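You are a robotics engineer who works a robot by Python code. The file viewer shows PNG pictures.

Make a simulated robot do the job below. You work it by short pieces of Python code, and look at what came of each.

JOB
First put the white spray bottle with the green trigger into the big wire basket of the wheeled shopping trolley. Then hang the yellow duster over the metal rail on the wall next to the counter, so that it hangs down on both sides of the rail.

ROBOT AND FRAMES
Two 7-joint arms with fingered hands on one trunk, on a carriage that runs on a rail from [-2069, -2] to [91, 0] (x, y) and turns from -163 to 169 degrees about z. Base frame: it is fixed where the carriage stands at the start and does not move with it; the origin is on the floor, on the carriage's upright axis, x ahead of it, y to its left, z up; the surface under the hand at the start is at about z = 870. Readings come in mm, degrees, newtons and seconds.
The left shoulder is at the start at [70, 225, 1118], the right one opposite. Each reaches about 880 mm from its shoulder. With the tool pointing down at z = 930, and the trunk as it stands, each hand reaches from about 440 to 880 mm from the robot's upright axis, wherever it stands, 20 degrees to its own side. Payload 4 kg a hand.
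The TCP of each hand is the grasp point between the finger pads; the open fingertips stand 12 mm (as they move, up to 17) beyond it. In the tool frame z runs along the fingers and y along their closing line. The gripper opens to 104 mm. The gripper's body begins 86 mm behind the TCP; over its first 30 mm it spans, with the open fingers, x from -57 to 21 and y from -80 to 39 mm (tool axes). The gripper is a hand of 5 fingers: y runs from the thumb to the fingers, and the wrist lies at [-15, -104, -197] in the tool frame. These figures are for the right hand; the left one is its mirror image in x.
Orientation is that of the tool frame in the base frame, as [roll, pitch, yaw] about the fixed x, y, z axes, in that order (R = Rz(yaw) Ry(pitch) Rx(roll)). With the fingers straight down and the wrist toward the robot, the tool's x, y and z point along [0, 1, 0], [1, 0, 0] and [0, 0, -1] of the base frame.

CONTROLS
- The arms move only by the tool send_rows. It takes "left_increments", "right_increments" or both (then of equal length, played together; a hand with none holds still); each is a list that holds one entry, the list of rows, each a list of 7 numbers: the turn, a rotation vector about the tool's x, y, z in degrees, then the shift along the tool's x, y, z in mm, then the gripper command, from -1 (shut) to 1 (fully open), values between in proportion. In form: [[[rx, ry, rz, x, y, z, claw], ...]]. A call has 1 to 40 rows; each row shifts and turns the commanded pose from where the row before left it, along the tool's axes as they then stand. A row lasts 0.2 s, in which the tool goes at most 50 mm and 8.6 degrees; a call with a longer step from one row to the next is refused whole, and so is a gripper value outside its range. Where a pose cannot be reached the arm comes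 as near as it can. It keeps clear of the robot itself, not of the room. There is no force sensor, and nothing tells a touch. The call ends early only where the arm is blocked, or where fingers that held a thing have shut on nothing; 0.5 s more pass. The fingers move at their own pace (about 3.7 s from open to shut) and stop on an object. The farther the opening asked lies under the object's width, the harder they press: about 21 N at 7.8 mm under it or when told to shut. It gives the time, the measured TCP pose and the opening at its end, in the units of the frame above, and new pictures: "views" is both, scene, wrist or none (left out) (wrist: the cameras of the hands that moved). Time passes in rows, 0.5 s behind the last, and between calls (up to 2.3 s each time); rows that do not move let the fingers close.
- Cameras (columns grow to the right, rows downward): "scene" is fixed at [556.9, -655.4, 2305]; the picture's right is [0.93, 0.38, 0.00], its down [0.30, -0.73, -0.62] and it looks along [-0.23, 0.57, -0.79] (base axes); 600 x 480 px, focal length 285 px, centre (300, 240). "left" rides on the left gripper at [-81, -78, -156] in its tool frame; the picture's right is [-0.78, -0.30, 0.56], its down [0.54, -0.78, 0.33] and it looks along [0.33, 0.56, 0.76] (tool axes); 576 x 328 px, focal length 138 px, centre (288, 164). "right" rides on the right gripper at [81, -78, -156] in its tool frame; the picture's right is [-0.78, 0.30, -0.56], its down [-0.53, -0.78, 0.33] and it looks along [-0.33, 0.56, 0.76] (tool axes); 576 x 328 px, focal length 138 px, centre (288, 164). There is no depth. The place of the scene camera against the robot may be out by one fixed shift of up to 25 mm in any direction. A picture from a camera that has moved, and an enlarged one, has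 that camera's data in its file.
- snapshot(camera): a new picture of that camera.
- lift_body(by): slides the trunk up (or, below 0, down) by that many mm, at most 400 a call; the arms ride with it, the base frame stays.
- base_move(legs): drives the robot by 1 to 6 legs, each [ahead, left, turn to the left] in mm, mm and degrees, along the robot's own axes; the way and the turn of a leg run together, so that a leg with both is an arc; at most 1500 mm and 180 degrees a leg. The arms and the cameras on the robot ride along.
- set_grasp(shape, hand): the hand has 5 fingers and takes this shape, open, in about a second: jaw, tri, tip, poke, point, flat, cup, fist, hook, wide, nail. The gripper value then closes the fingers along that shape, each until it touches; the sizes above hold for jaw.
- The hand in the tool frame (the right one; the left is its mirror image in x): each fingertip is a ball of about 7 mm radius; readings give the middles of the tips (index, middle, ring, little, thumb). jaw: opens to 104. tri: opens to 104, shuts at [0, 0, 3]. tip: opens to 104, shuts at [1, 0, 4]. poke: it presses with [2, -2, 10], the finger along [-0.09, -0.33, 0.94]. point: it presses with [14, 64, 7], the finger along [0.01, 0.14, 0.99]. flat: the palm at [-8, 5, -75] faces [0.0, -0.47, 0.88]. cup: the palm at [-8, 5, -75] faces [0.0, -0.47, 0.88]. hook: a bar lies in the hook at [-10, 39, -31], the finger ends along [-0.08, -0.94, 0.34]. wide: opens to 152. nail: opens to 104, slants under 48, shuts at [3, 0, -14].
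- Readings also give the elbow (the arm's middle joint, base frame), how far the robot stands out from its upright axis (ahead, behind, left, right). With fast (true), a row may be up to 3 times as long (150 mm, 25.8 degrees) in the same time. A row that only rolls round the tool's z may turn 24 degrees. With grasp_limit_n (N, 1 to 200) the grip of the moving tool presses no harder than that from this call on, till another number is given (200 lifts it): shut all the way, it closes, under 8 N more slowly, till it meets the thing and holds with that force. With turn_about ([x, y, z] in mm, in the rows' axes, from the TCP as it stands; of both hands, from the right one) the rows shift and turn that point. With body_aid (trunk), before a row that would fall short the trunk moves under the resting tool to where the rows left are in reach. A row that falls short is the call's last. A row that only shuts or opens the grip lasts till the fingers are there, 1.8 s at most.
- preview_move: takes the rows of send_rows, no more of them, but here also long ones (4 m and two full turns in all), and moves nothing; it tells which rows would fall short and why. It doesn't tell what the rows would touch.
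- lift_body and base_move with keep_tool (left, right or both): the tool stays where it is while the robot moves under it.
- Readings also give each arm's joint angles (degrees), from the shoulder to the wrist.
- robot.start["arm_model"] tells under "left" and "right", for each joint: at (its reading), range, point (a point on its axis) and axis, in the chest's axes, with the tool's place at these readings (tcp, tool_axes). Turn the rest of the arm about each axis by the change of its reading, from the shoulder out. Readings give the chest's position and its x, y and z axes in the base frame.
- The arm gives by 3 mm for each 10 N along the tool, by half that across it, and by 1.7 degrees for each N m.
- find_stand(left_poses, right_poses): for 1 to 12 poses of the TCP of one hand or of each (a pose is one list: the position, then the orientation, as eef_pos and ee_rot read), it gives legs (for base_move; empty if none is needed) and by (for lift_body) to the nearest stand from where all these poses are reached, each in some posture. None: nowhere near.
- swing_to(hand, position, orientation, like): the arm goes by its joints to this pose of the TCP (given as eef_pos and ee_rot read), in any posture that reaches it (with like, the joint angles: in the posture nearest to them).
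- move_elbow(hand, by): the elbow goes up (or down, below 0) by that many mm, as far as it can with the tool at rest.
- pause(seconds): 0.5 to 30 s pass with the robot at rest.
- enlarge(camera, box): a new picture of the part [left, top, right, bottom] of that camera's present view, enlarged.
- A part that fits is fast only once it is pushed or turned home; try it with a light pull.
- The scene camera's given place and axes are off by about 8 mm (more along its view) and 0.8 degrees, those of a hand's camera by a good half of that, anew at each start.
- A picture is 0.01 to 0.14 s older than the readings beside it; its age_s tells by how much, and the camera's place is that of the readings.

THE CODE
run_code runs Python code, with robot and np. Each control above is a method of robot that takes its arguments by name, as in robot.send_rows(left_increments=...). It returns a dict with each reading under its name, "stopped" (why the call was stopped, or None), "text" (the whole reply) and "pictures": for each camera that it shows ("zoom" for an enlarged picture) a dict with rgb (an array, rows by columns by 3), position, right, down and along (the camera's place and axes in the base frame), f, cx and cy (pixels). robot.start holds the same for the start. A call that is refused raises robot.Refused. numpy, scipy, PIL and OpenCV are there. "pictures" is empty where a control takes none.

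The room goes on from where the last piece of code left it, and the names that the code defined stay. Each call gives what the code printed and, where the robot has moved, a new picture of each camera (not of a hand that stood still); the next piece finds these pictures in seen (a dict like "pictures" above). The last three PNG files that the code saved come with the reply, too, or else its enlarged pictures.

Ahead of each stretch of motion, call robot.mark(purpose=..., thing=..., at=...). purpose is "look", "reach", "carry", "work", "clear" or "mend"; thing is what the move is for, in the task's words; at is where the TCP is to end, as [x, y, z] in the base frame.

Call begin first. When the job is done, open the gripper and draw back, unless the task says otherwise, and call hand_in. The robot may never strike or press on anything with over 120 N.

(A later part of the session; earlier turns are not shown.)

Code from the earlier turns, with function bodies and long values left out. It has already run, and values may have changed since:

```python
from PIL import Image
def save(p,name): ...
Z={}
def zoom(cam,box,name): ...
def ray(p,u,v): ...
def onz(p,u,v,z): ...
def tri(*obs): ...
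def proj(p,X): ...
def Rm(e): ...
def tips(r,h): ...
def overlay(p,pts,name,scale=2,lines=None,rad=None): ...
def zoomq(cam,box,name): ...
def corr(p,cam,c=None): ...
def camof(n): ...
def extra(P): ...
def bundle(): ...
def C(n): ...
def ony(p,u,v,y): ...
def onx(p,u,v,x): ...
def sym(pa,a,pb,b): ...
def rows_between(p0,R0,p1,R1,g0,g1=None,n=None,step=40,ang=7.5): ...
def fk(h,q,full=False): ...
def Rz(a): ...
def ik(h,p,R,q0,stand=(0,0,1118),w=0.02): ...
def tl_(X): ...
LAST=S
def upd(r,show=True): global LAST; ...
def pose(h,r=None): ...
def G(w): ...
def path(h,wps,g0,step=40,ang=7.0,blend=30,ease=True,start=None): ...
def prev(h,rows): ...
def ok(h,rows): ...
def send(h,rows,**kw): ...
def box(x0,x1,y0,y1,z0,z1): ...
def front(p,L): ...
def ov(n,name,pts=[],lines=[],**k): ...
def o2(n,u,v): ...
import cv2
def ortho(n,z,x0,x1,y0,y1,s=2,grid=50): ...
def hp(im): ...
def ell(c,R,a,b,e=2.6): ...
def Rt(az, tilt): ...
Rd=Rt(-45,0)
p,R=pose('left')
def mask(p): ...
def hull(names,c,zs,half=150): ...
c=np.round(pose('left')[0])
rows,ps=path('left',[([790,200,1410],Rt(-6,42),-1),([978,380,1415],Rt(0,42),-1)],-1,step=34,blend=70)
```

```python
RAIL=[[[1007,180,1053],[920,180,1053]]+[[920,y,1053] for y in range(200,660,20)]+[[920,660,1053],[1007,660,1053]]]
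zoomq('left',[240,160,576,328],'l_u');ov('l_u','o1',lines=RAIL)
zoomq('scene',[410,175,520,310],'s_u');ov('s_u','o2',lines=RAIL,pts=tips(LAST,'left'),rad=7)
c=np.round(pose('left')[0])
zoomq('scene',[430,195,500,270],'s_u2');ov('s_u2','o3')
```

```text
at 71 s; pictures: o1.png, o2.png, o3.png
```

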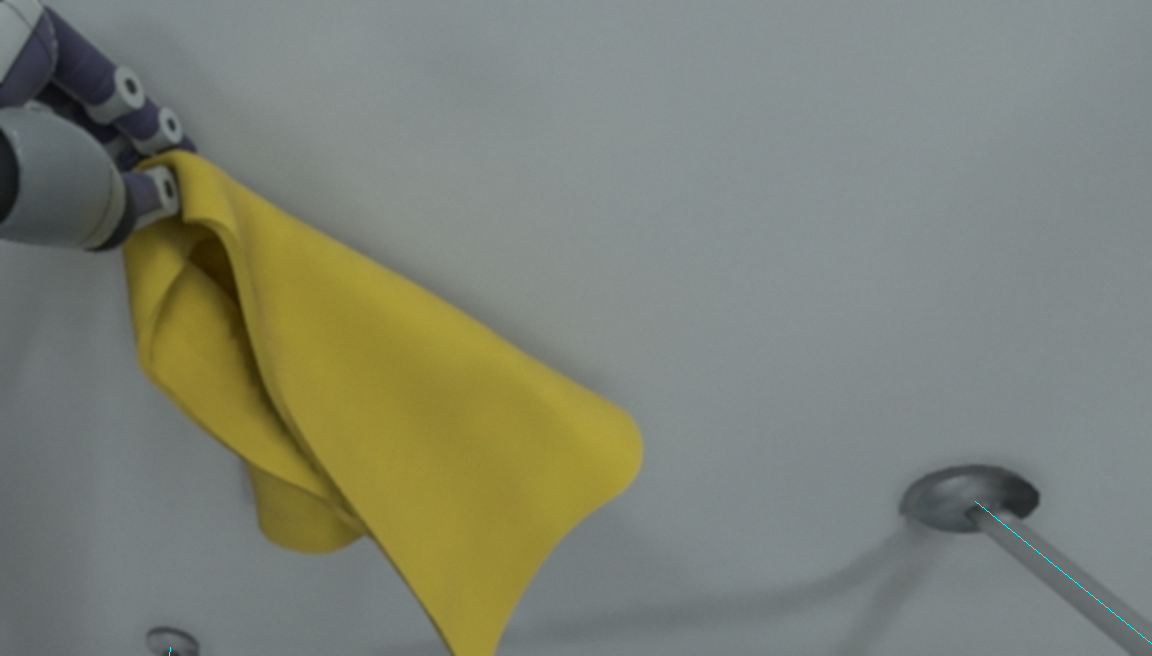

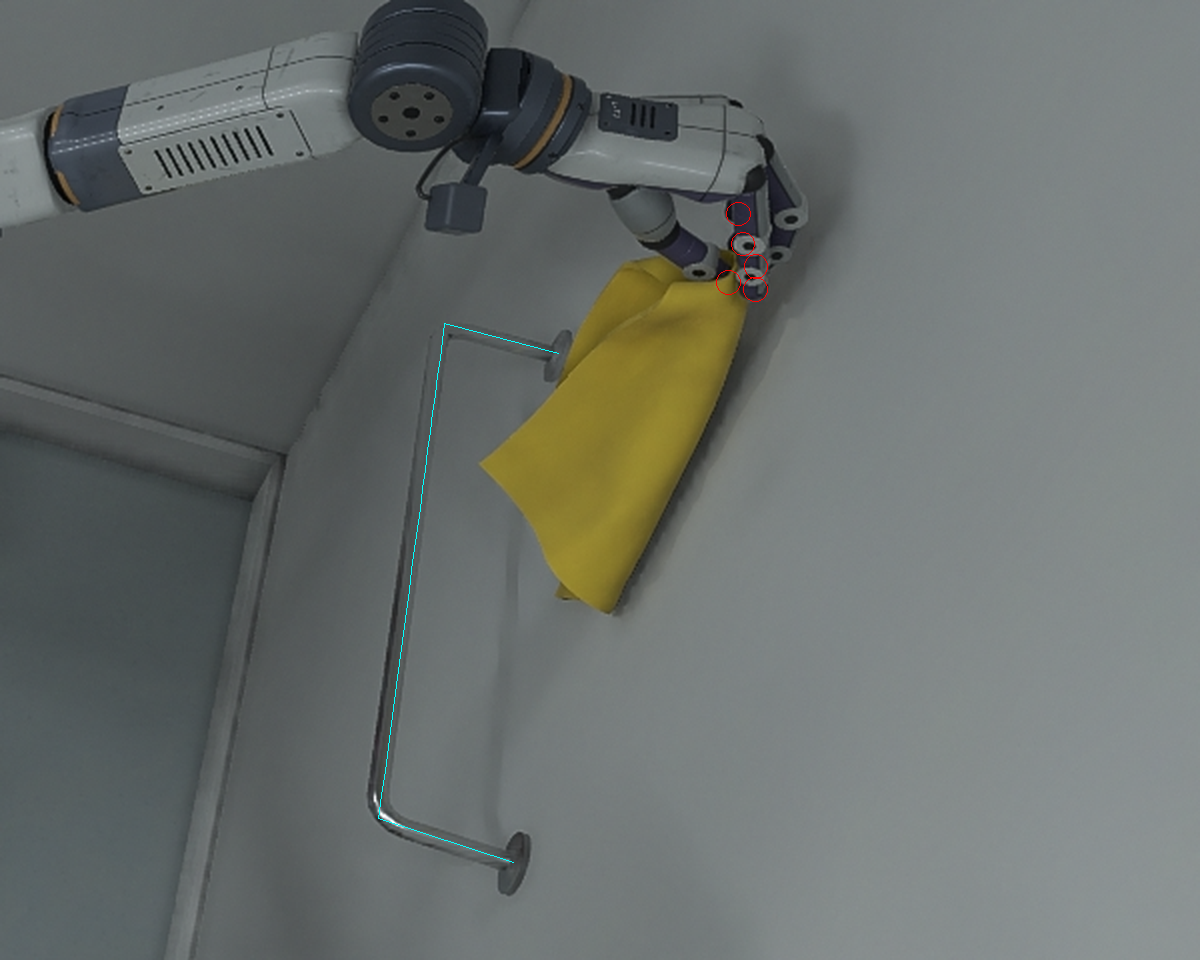

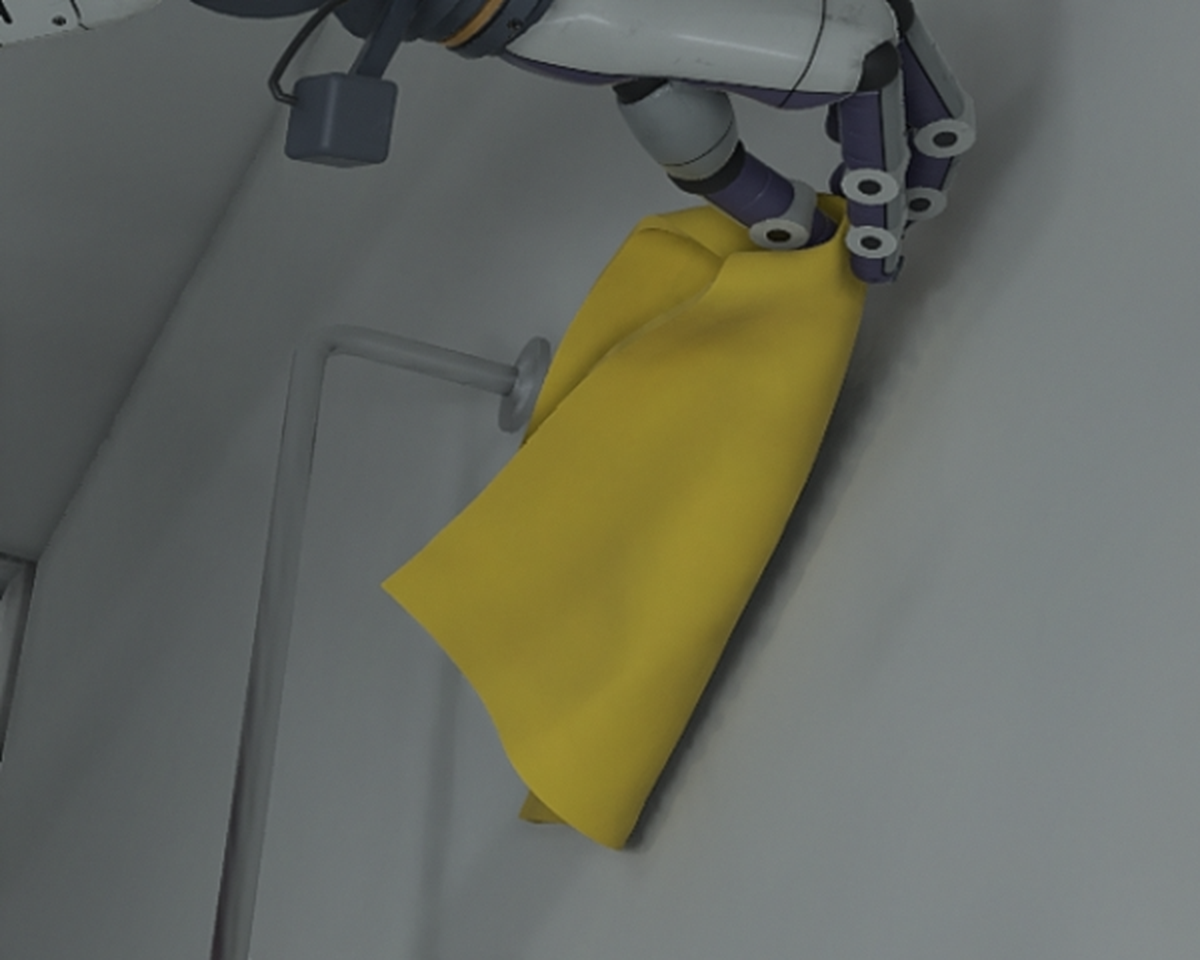

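```python
print('corner',tri((C('l_u'),487/2,722/2),(C('s_u'),479/2,464/2)))
print('fold',tri((C('l_u'),630/2,415/2),(C('s_u'),610/2,612/2)))
print('tip',onx(C('s_u'),555/2,597/2,1003))
print('flange2',tri((C('l_u'),173/2,645/2),(C('s_u'),557/2,356/2)))
print('flange1',tri((C('l_u'),980/2,509/2),(C('s_u'),511/2,863/2)))
print('rail',[onz(C('s_u'),u/2,v/2,1053) for u,v in [(433,370),(405,580),(381,760)]])
ims=[]
for z in (1200,1230,1260,1300):
    ims.append(ortho('l_u',z,860,1060,260,500))
Image.fromarray(np.vstack([np.hstack(ims[:2]),np.hstack(ims[2:])])).save('o1.png')
```

```text
corner (array([ 911.5,  388.2, 1191.8]), [2.8, 2.8])
fold (array([ 994.3,  286.3, 1197.2]), [6.1, 6.1])
tip [1003.   374.6 1097.9]
flange2 (array([1005.6,  653. , 1057.1]), [0.9, 0.9])
flange1 (array([1005.9,  180.4, 1050.1]), [0.4, 0.4])
rail [array([ 915.9,  604.9, 1053. ]), array([ 916.2,  388.2, 1053. ]), array([ 916.4,  226.9, 1053. ])]
at 71 s; pictures: o1.png
```

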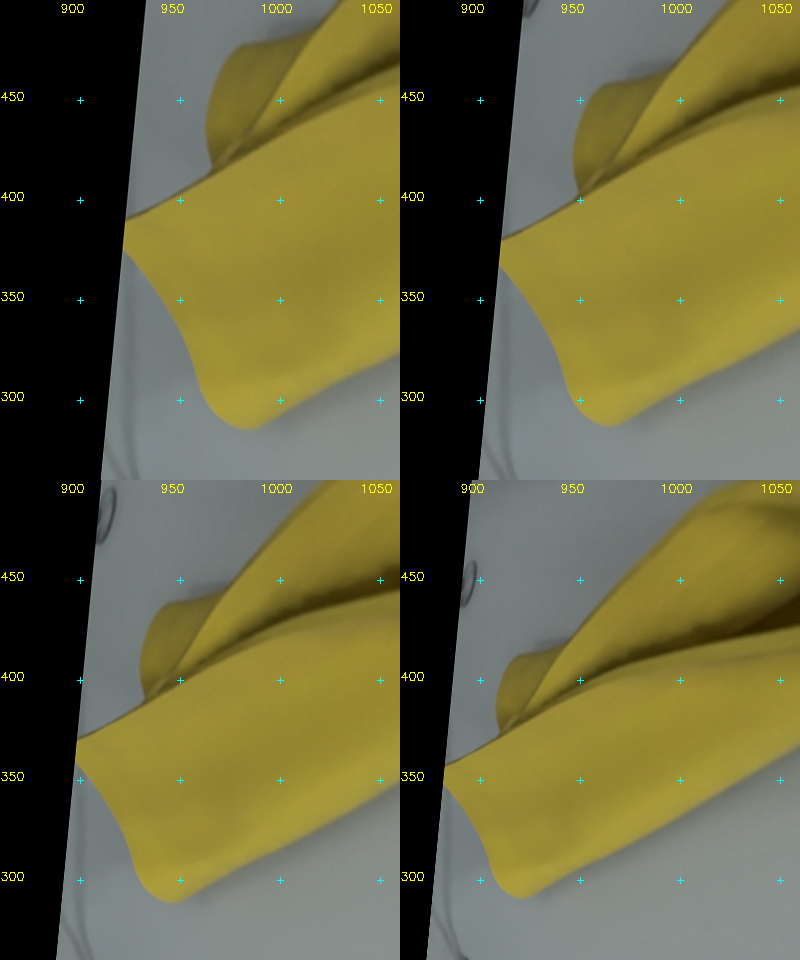

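```python
rows,ps=path('left',[([984,395,1298],Rt(-12,56),-1)],-1,step=20,ang=4)
if ok('left',rows): send('left',rows)
RAIL=[[[1007,180,1053],[917,180,1053]]+[[917,y,1053] for y in range(200,660,20)]+[[917,654,1053],[1007,654,1053]]]
zoomq('left',[200,160,536,328],'l_v');ov('l_v','o1',lines=RAIL)
zoomq('scene',[410,185,510,305],'s_v');ov('s_v','o2')
```

```text
every row is in reach
stopped: None
  time_s 74.3
  left_eef_pos [984.2, 394.7, 1299.2]
  left_ee_rot [124.2, 0.1, 78.0]
  left_grip_width 0.3
  left_shape jaw
  left_joint angles [73.9, 69.8, -44.4, 55.2, 102.3, -22.0, -32.7]
  left_elbow [467.0, 434.8, 1217.6]
  right_eef_pos [583.2, -386.2, 1388.9]
  robot x, y, heading [89.7, -1.0, -20.5]
  chest position [90.9, -0.2, 1238.8]
at 75 s; pictures: scene, left, o1.png, o2.png
```

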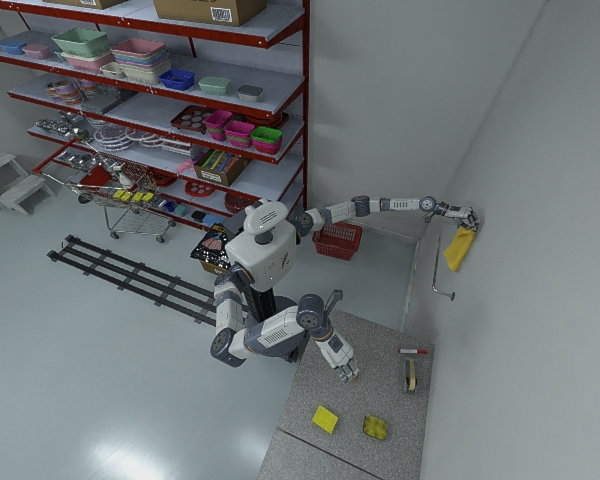

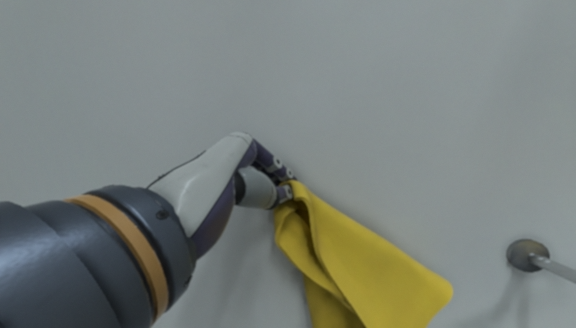

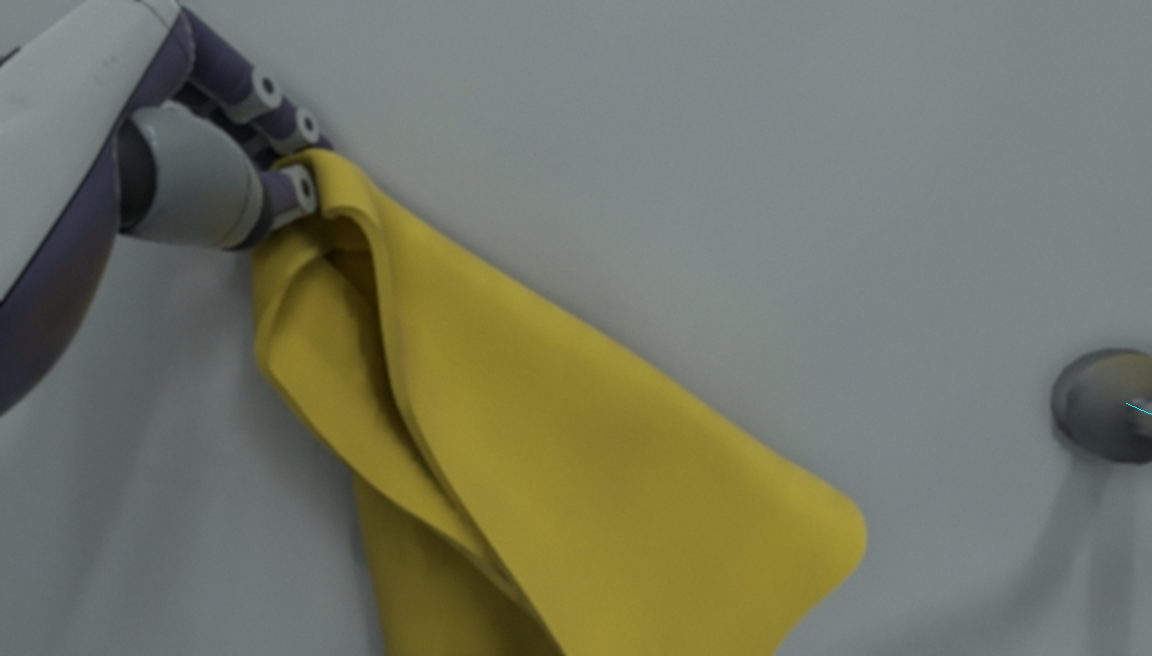

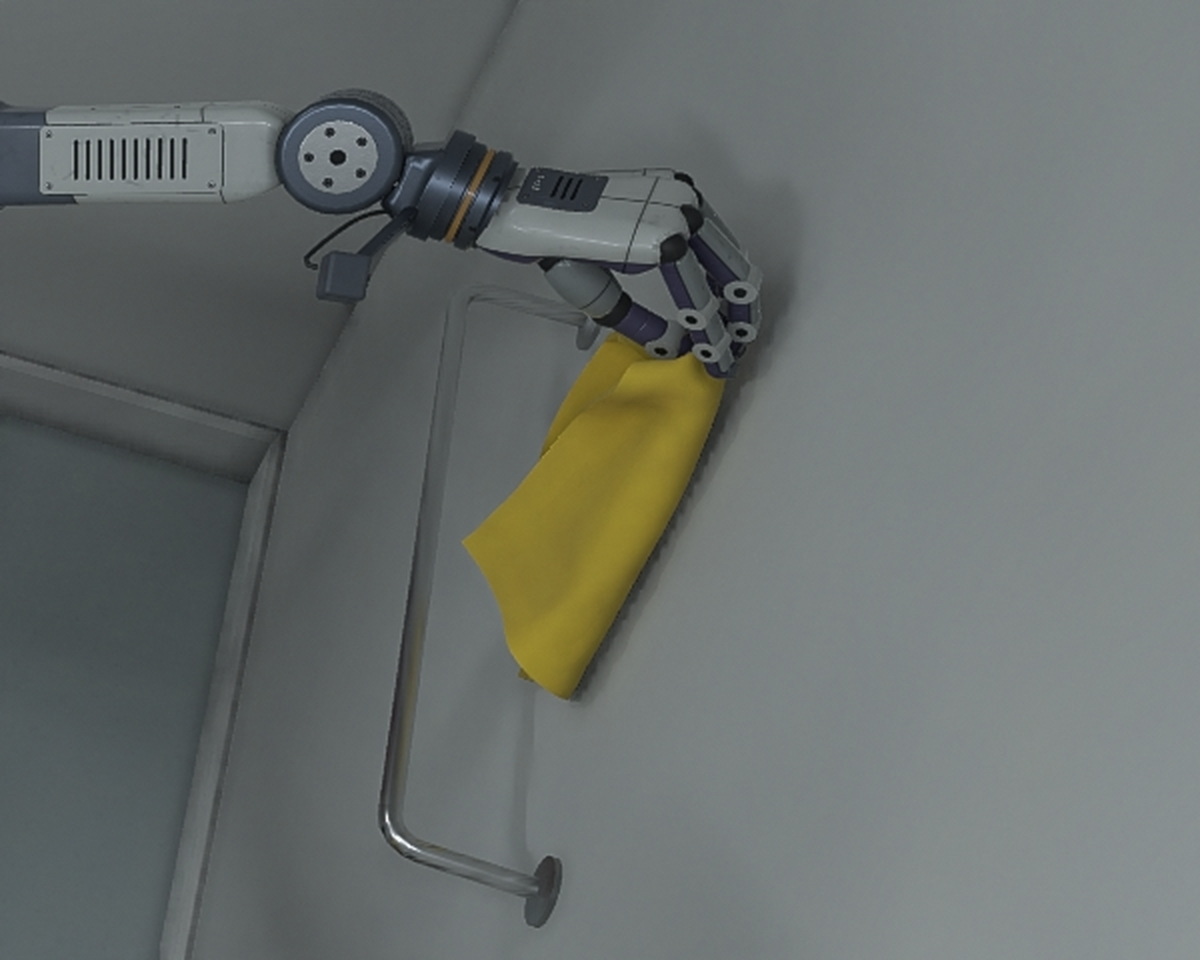

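```python
cx_=[onz(C('s_v'),462/2,542/2,z) for z in (1070,1080)];print(cx_)
wps=[([984,398,1235],Rt(-12,56),-1),([972,402,1186],Rt(-10,52),-1)]
for ph,r_,az,tl2 in [(0,146,-7,47),(25,150,-4,43),(50,148,-2,40),(75,145,0,38),(100,141,0,38),(128,136,0,40)]:
    wps.append(([917-r_*np.sin(np.radians(ph)),404,1053+r_*np.cos(np.radians(ph))],Rt(az,tl2),-1))
print(wps[-1][0])
rows,ps=path('left',wps,-1,step=19,ang=4,blend=14)
if cx_[1][0]>926 and ok('left',rows):
    robot.mark(purpose='carry',thing='yellow duster',at=[float(round(x)) for x in wps[-1][0]])
    send('left',rows)
    zoomq('left',[150,30,520,328],'l_w');ov('l_w','o1')
    zoomq('scene',[380,200,480,310],'s_w');ov('s_w','o2')
```

```text
[array([ 933.9,  408.7, 1070. ]), array([ 930.9,  400. , 1080. ])]
[np.float64(809.8305375094858), 404, np.float64(969.2700393557104)]
every row is in reach
stopped: None
  time_s 80.6
  left_eef_pos [809.1, 403.4, 970.3]
  left_ee_rot [139.8, 0.0, 90.1]
  left_grip_width 0.3
  left_shape jaw
  left_joint angles [94.2, 94.3, -127.0, 95.9, -41.1, -29.3, 136.2]
  left_elbow [350.5, 509.5, 1226.4]
  right_eef_pos [583.2, -386.4, 1388.8]
  robot x, y, heading [89.7, -1.0, -20.5]
  chest position [90.8, -0.5, 1238.8]
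at 81 s; pictures: scene, left, o1.png, o2.png
```

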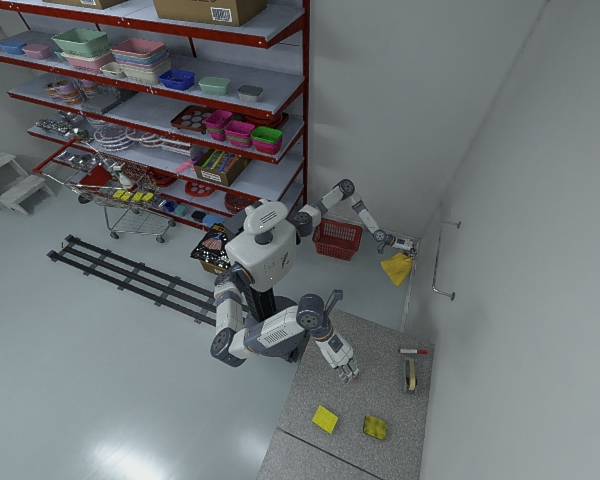

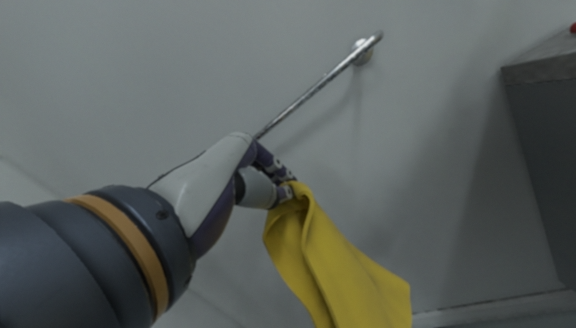

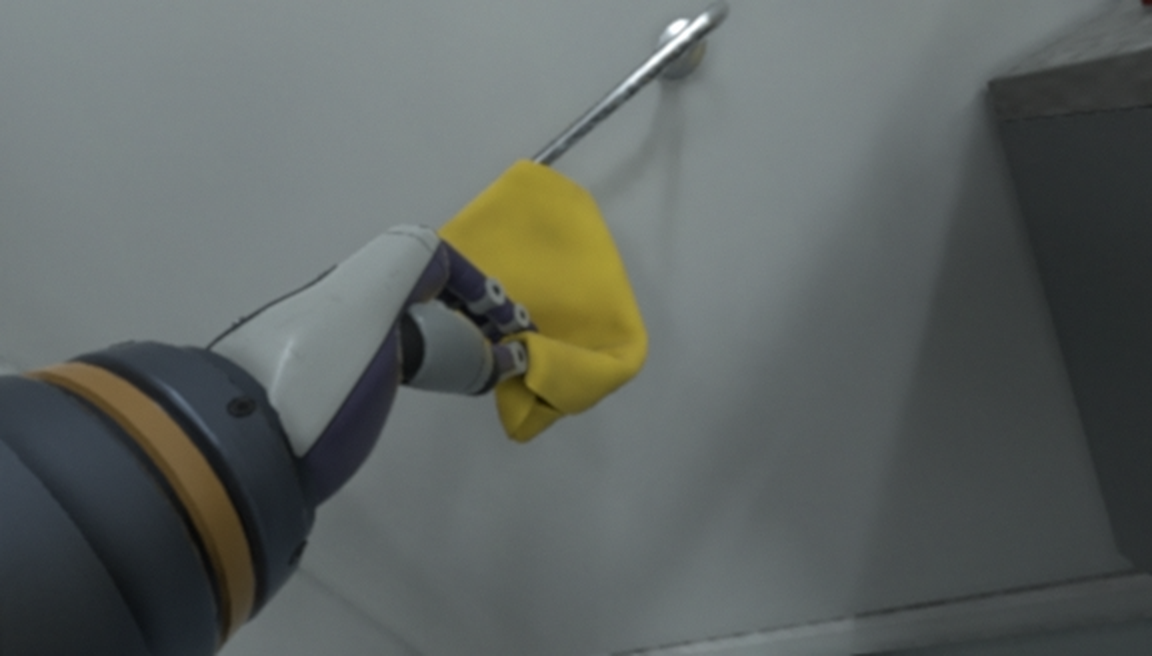

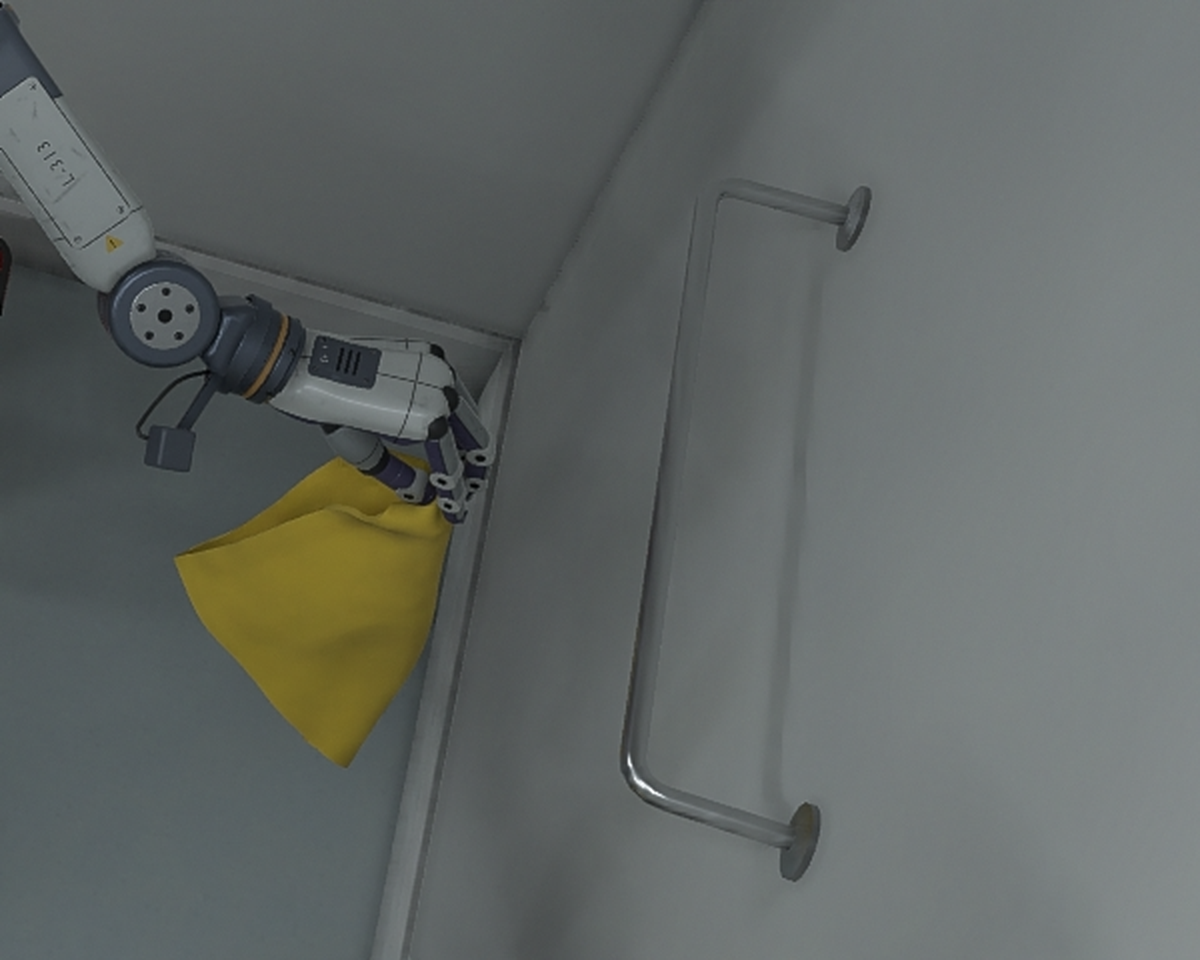

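```python
zoomq('left',[200,140,536,328],'l_x');ov('l_x','o1')
zoomq('scene',[360,215,460,305],'s_x');ov('s_x','o2')
p=C('l_w')
for uv in [(525,160),(440,235)]: print(onx(p,uv[0]/2,uv[1]/2,912))
for y in (300,330,360): print(y,[ony(p,u/2,v/2,y) for u,v in [(590,195),(648,350),(565,413)]])
Image.fromarray(Z['l_w']['rgb'][60:240,190:350]).resize((800,900),Image.BICUBIC).save('o3.png')
```

```text
[ 912.   341.1 1058.5]
[ 912.   440.1 1056.8]
300 [array([1454.7,  300. ,  942. ]), array([ 422.6,  300. , 1191.1]), array([ 603.6,  300. , 1069.4])]
330 [array([ 369.7,  330. , 1068. ]), array([722.9, 330. , 982.8]), array([ 661. ,  330. , 1024.4])]
360 [array([-715.2,  360. , 1194.1]), array([1023.2,  360. ,  774.4]), array([718.4, 360. , 979.5])]
at 84 s; pictures: o1.png, o2.png, o3.png
```

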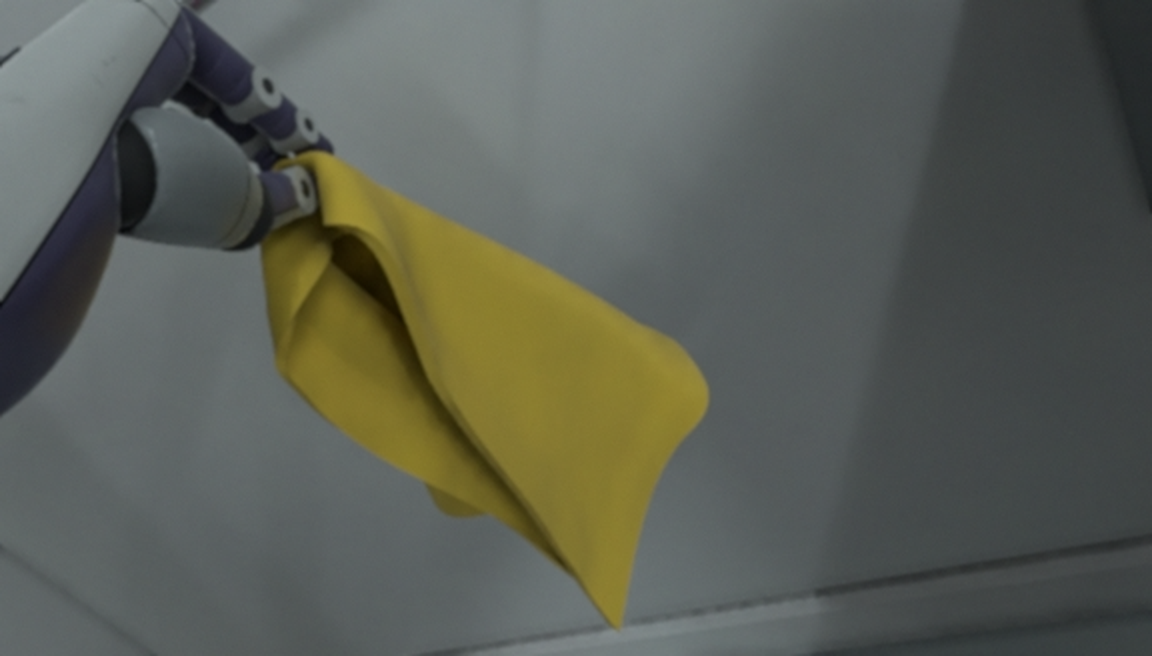

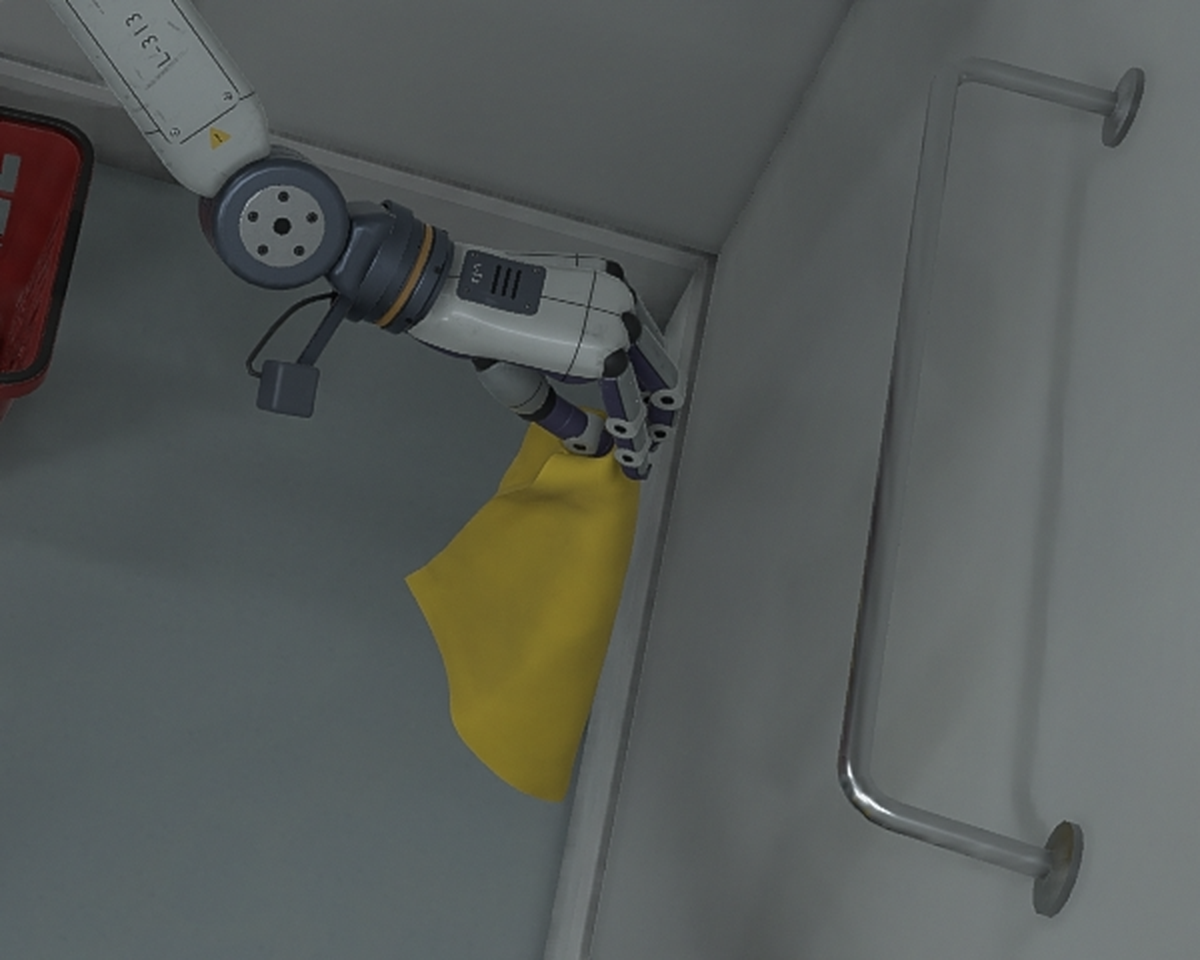

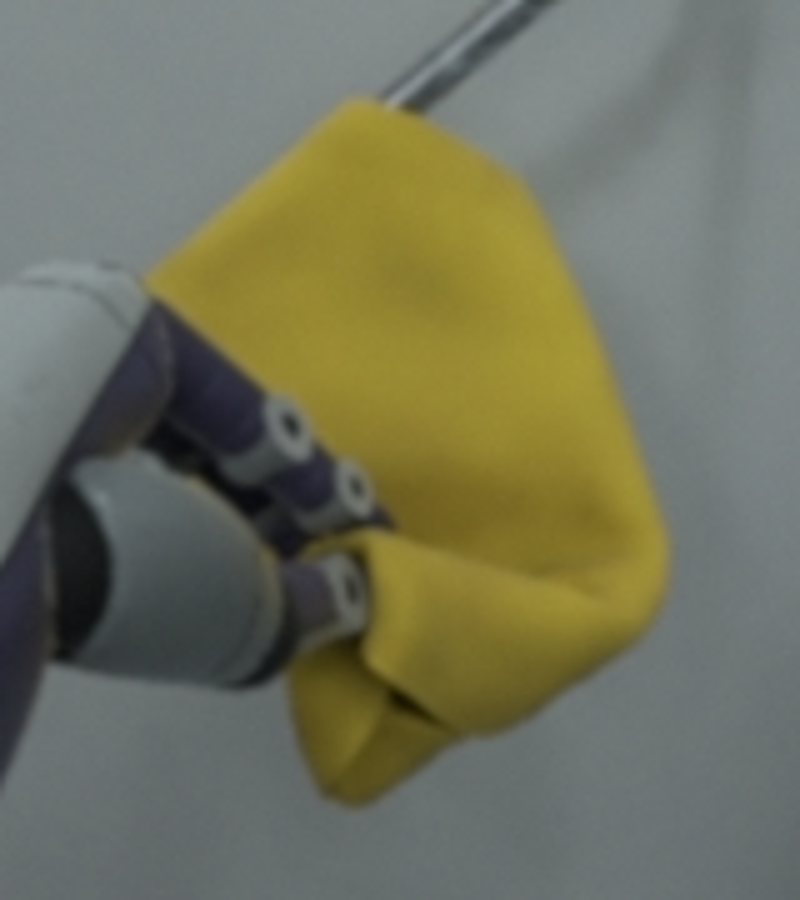

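```python
def coarse(wps,start=None):
    p,R=start or pose('left');rows=[]
    for X,R1,g in wps:
        rows+=rows_between(p,R,X,R1,g,n=1);p,R=np.array(X,float),R1
    return rows
UP=[([800,400,1200],Rt(0,42),-1),([820,395,1415],Rt(-4,46),-1),([980,392,1412],Rt(-8,50),-1),([984,395,1298],Rt(-12,56),-1)]
def ARC(az,tmax):
    o=[([984,398,1230],Rt(-12,56),-1)]
    for (x,z),f in zip([(972,1165),(917,1183),(860,1165),(812,1110),(800,1050),(815,1000),(835,975)],[.04,.2,.4,.6,.78,.9,1]):
        o.append(([x,400,z],Rt(-12+(az+12)*min(1,f*2),56+(tmax-56)*f),-1))
    return o
for az in (-12,0,12):
    for tm in (105,90,80):
        print(az,tm,end=': ');prev('left',coarse(UP+ARC(az,tm)))
```

```text
-12 105: every row is in reach
-12 90: every row is in reach
-12 80: every row is in reach
0 105: every row is in reach
0 90: every row is in reach
0 80: every row is in reach
12 105: every row is in reach
12 90: every row is in reach
12 80: every row is in reach
at 86 s; pictures: scene
```

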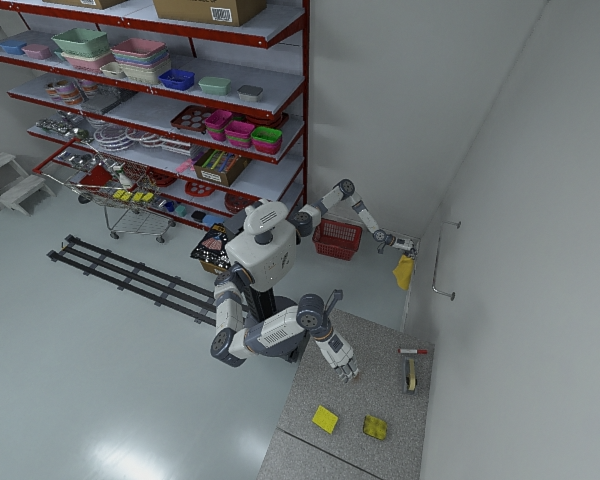

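```python
robot.mark(purpose='mend',thing='yellow duster',at=[974,400,1165])
rows,ps=path('left',[([805,400,1250],Rt(0,42),-1),([830,396,1412],Rt(-4,46),-1),([981,393,1408],Rt(-8,50),-1)],-1,step=30,blend=55)
if ok('left',rows):
    send('left',rows)
    rows,ps=path('left',[([984,395,1298],Rt(-12,56),-1),([984,398,1225],Rt(-12,56),-1),([974,400,1165],Rt(-11,58),-1)],-1,step=20,ang=4,blend=14)
    if LAST['stopped'] is None and ok('left',rows): send('left',rows)
zoomq('left',[160,140,576,328],'l_y');ov('l_y','o1',lines=RAIL)
zoomq('scene',[400,200,500,305],'s_y');ov('s_y','o2')
```

```text
every row is in reach
stopped: None
  time_s 90.9
  left_eef_pos [982.1, 391.8, 1406.3]
  left_ee_rot [130.0, -0.2, 82.1]
  left_grip_width 0.3
  left_shape jaw
  left_joint angles [93.7, 57.8, -35.0, 44.3, 67.1, -44.1, -19.6]
  left_elbow [511.8, 384.2, 1267.0]
  right_eef_pos [583.1, -386.5, 1388.9]
  robot x, y, heading [89.7, -1.0, -20.5]
  chest position [91.2, -0.3, 1239.6]
every row is in reach
stopped: None
  time_s 94.2
  left_eef_pos [973.1, 400.7, 1164.6]
  left_ee_rot [122.1, 0.0, 78.7]
  left_grip_width 0.3
  left_shape jaw
  left_joint angles [35.4, 61.4, -6.0, 60.2, 111.7, -17.0, -56.7]
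  left_elbow [449.3, 425.1, 1117.9]
  right_eef_pos [583.2, -386.4, 1388.9]
  robot x, y, heading [89.7, -1.0, -20.5]
  chest position [91.4, -0.1, 1239.1]
at 94 s; pictures: scene, left, o1.png, o2.png
```

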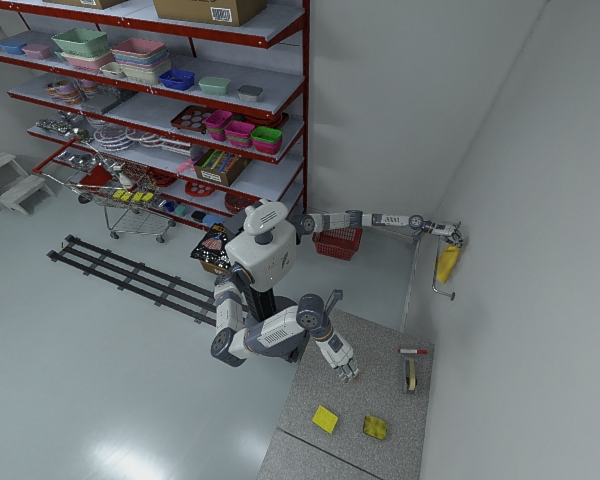

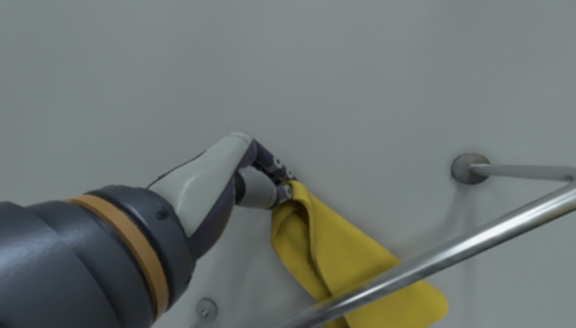

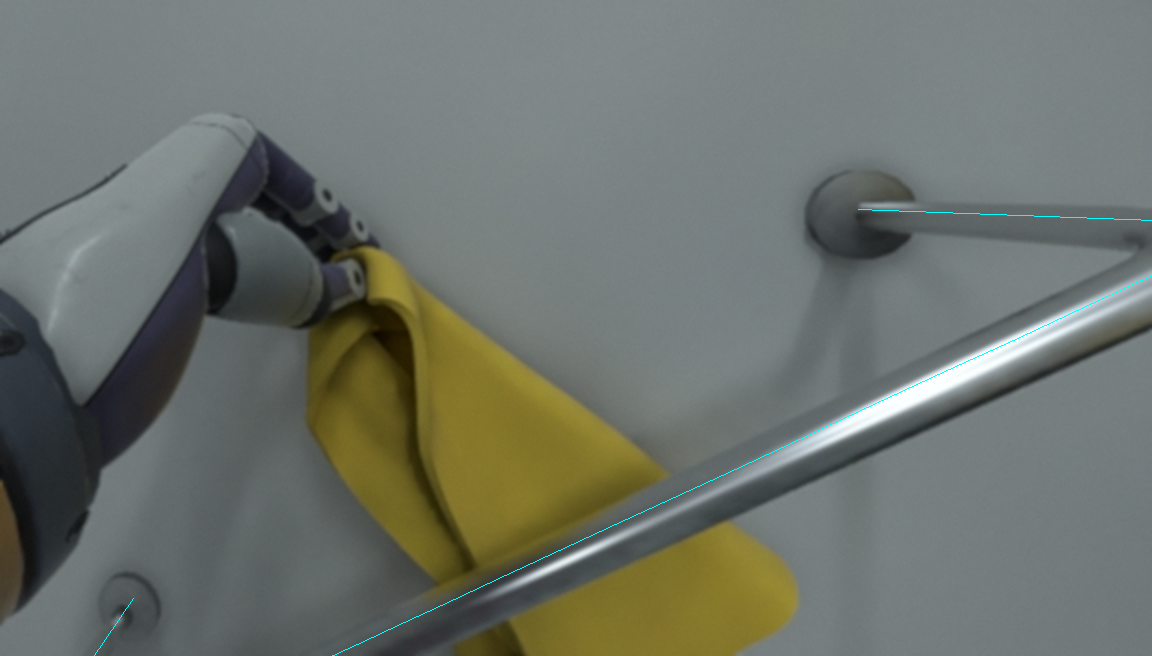

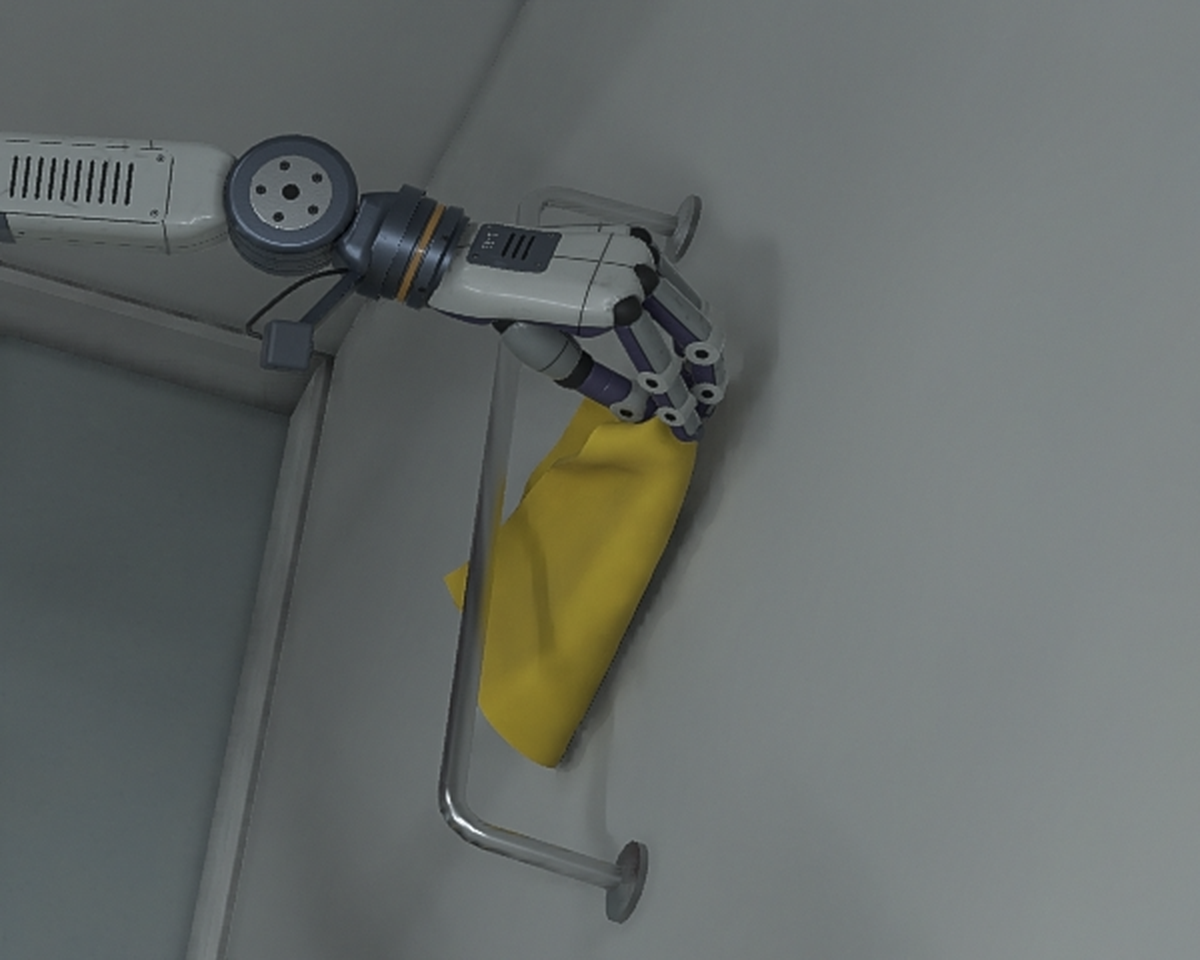

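```python
A1=[([925,400,1163],Rt(-3,63),-1),([868,400,1148],Rt(3,73),-1),([826,400,1108],Rt(4,83),-1),([811,400,1052],Rt(4,92),-1)]
A2=[([822,400,1005],Rt(4,99),-1),([842,400,980],Rt(4,105),-1)]
prev('left',coarse(A1+A2))
rows,ps=path('left',A1,-1,step=17,ang=4,blend=14)
robot.mark(purpose='carry',thing='yellow duster',at=[842,400,980])
if ok('left',rows): send('left',rows)
zoomq('left',[160,60,520,328],'l_z');ov('l_z','o1')
zoomq('scene',[385,215,475,305],'s_z');ov('s_z','o2')
```

```text
every row is in reach
every row is in reach
stopped: None
  time_s 97.9
  left_eef_pos [811.4, 400.1, 1052.6]
  left_ee_rot [88.0, 0.4, 94.2]
  left_grip_width 0.3
  left_shape jaw
  left_joint angles [-5.6, 67.8, -21.6, 80.9, 89.6, 71.7, -22.0]
  left_elbow [351.8, 476.2, 1102.3]
  right_eef_pos [583.0, -386.5, 1388.9]
  robot x, y, heading [89.7, -1.0, -20.5]
  chest position [91.2, -0.2, 1239.7]
at 98 s; pictures: scene, left, o1.png, o2.png
```

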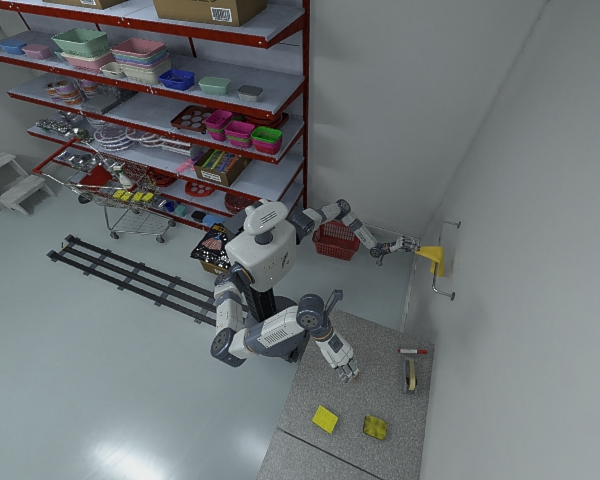

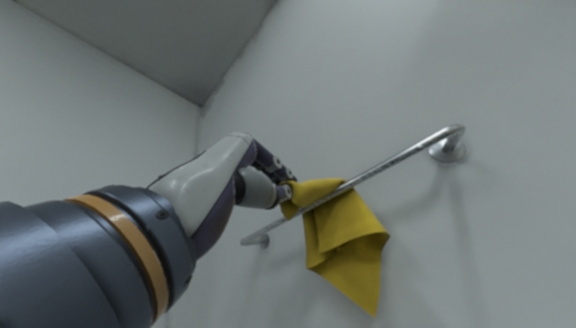

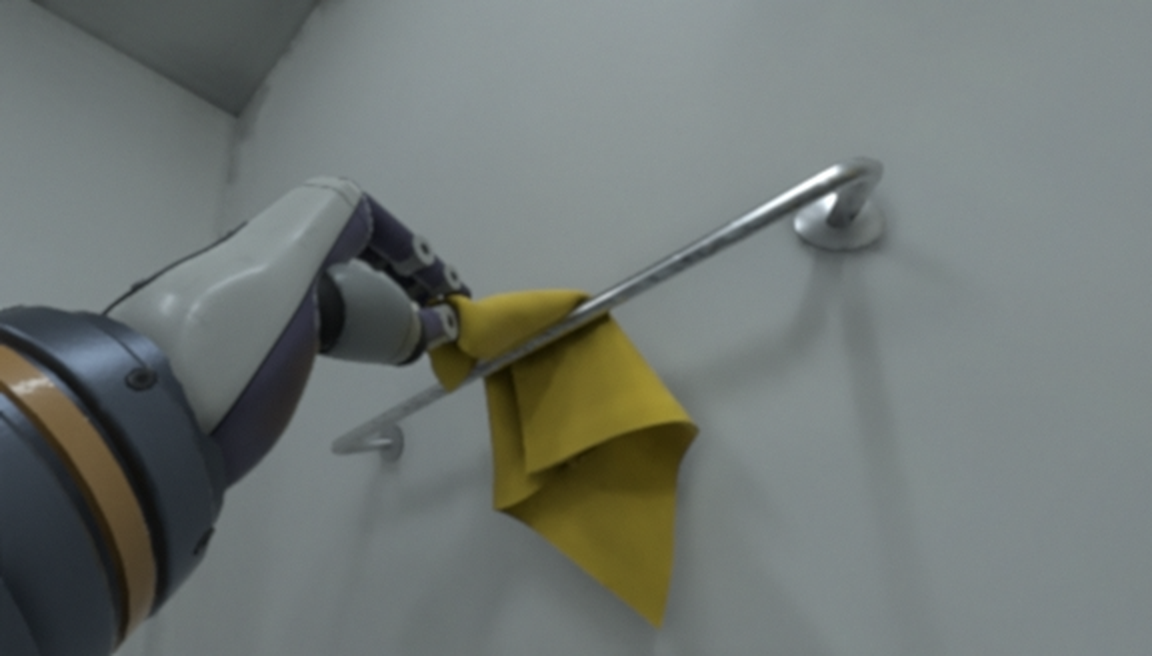

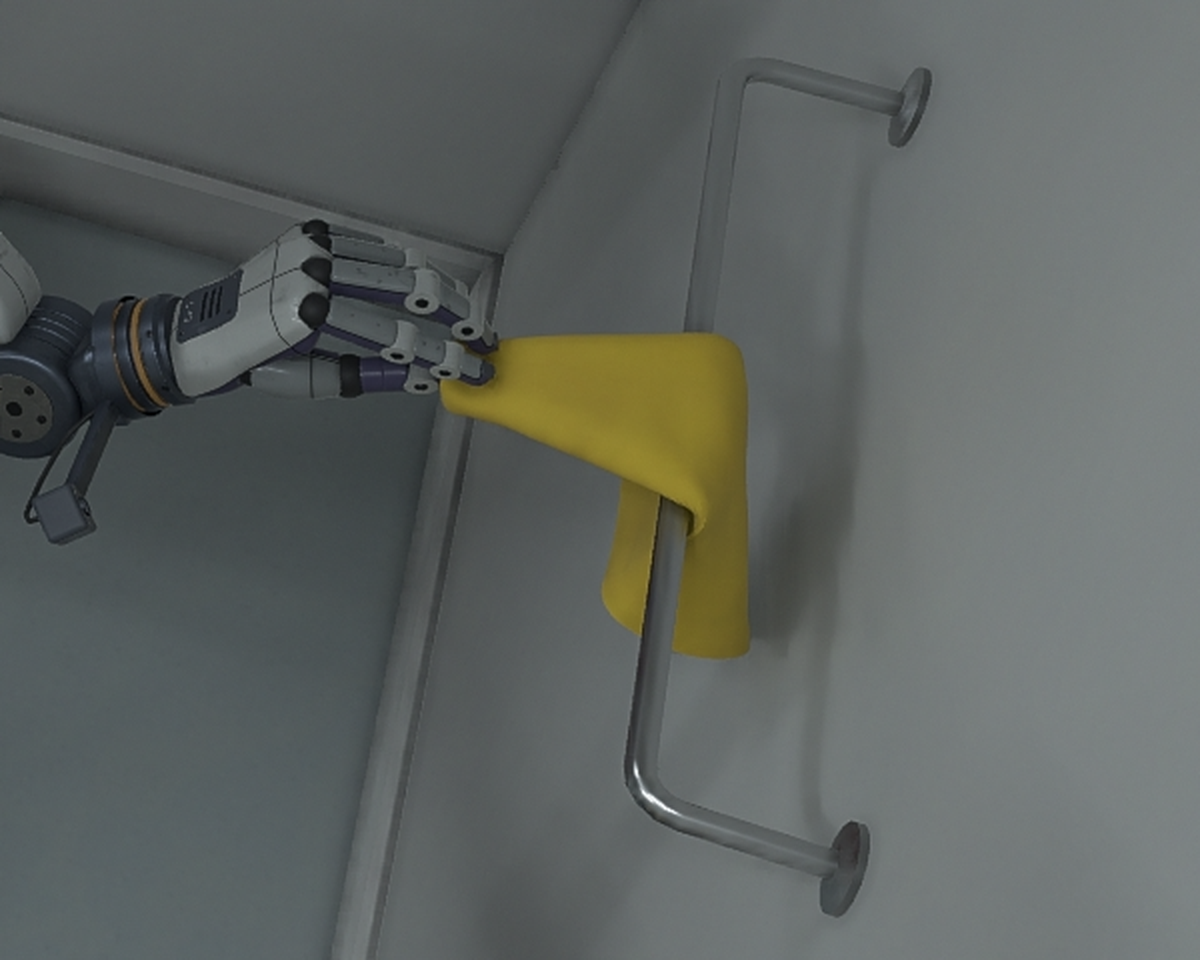

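```python
zoomq('left',[260,160,420,328],'l_z2');ov('l_z2','o1')
p=C('l_z')
for x in (920,935,950,965):
    print(x,{n:onx(p,u/2,v/2,x)[1:] for n,(u,v) in dict(tip=(660,628),cornerR=(528,472),foldR=(698,428),foldL=(495,510)).items()})
print('foldR',tri((p,698/2,428/2),(C('s_z'),715/2,657/2)))
print('rail ends of cloth',onx(p,592/2,297/2,917),onx(p,483/2,372/2,925))
g=np.mgrid[0:280,0:280]+.5
for r_ in range(100,190,10):
    print(r_,round(float((np.hypot(g[0]-57,g[1]-57)<r_).mean()),2),end='; ')
Image.fromarray(Z['l_z']['rgb']).save('o2.png')
zoomq('left',[160,60,520,328],'l_z3');print('drift',np.argwhere(mask(Z['l_z'])).mean(0),np.argwhere(mask(Z['l_z3'])).mean(0))
```

```text
920 {'tip': array([398.7, 890.3]), 'cornerR': array([440.6, 971.6]), 'foldR': array([329.8, 963.9]), 'foldL': array([476. , 957.2])}
935 {'tip': array([404.2, 885.8]), 'cornerR': array([448.5, 971.9]), 'foldR': array([331.2, 963.7]), 'foldL': array([486. , 956.6])}
950 {'tip': array([409.6, 881.3]), 'cornerR': array([456.4, 972.2]), 'foldR': array([332.5, 963.5]), 'foldL': array([496.1, 956. ])}
965 {'tip': array([415.1, 876.7]), 'cornerR': array([464.4, 972.4]), 'foldR': array([333.9, 963.3]), 'foldL': array([506.1, 955.4])}
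foldR (array([970. , 335. , 963.7]), [0.8, 0.8])
rail ends of cloth [ 917.   341.4 1057. ] [ 925.   451.8 1048.9]
100 0.28; 110 0.32; 120 0.35; 130 0.39; 140 0.44; 150 0.48; 160 0.53; 170 0.57; 180 0.62; drift [228.1 295.9] [228.2 295.9]
at 99 s; pictures: o1.png, o2.png
```

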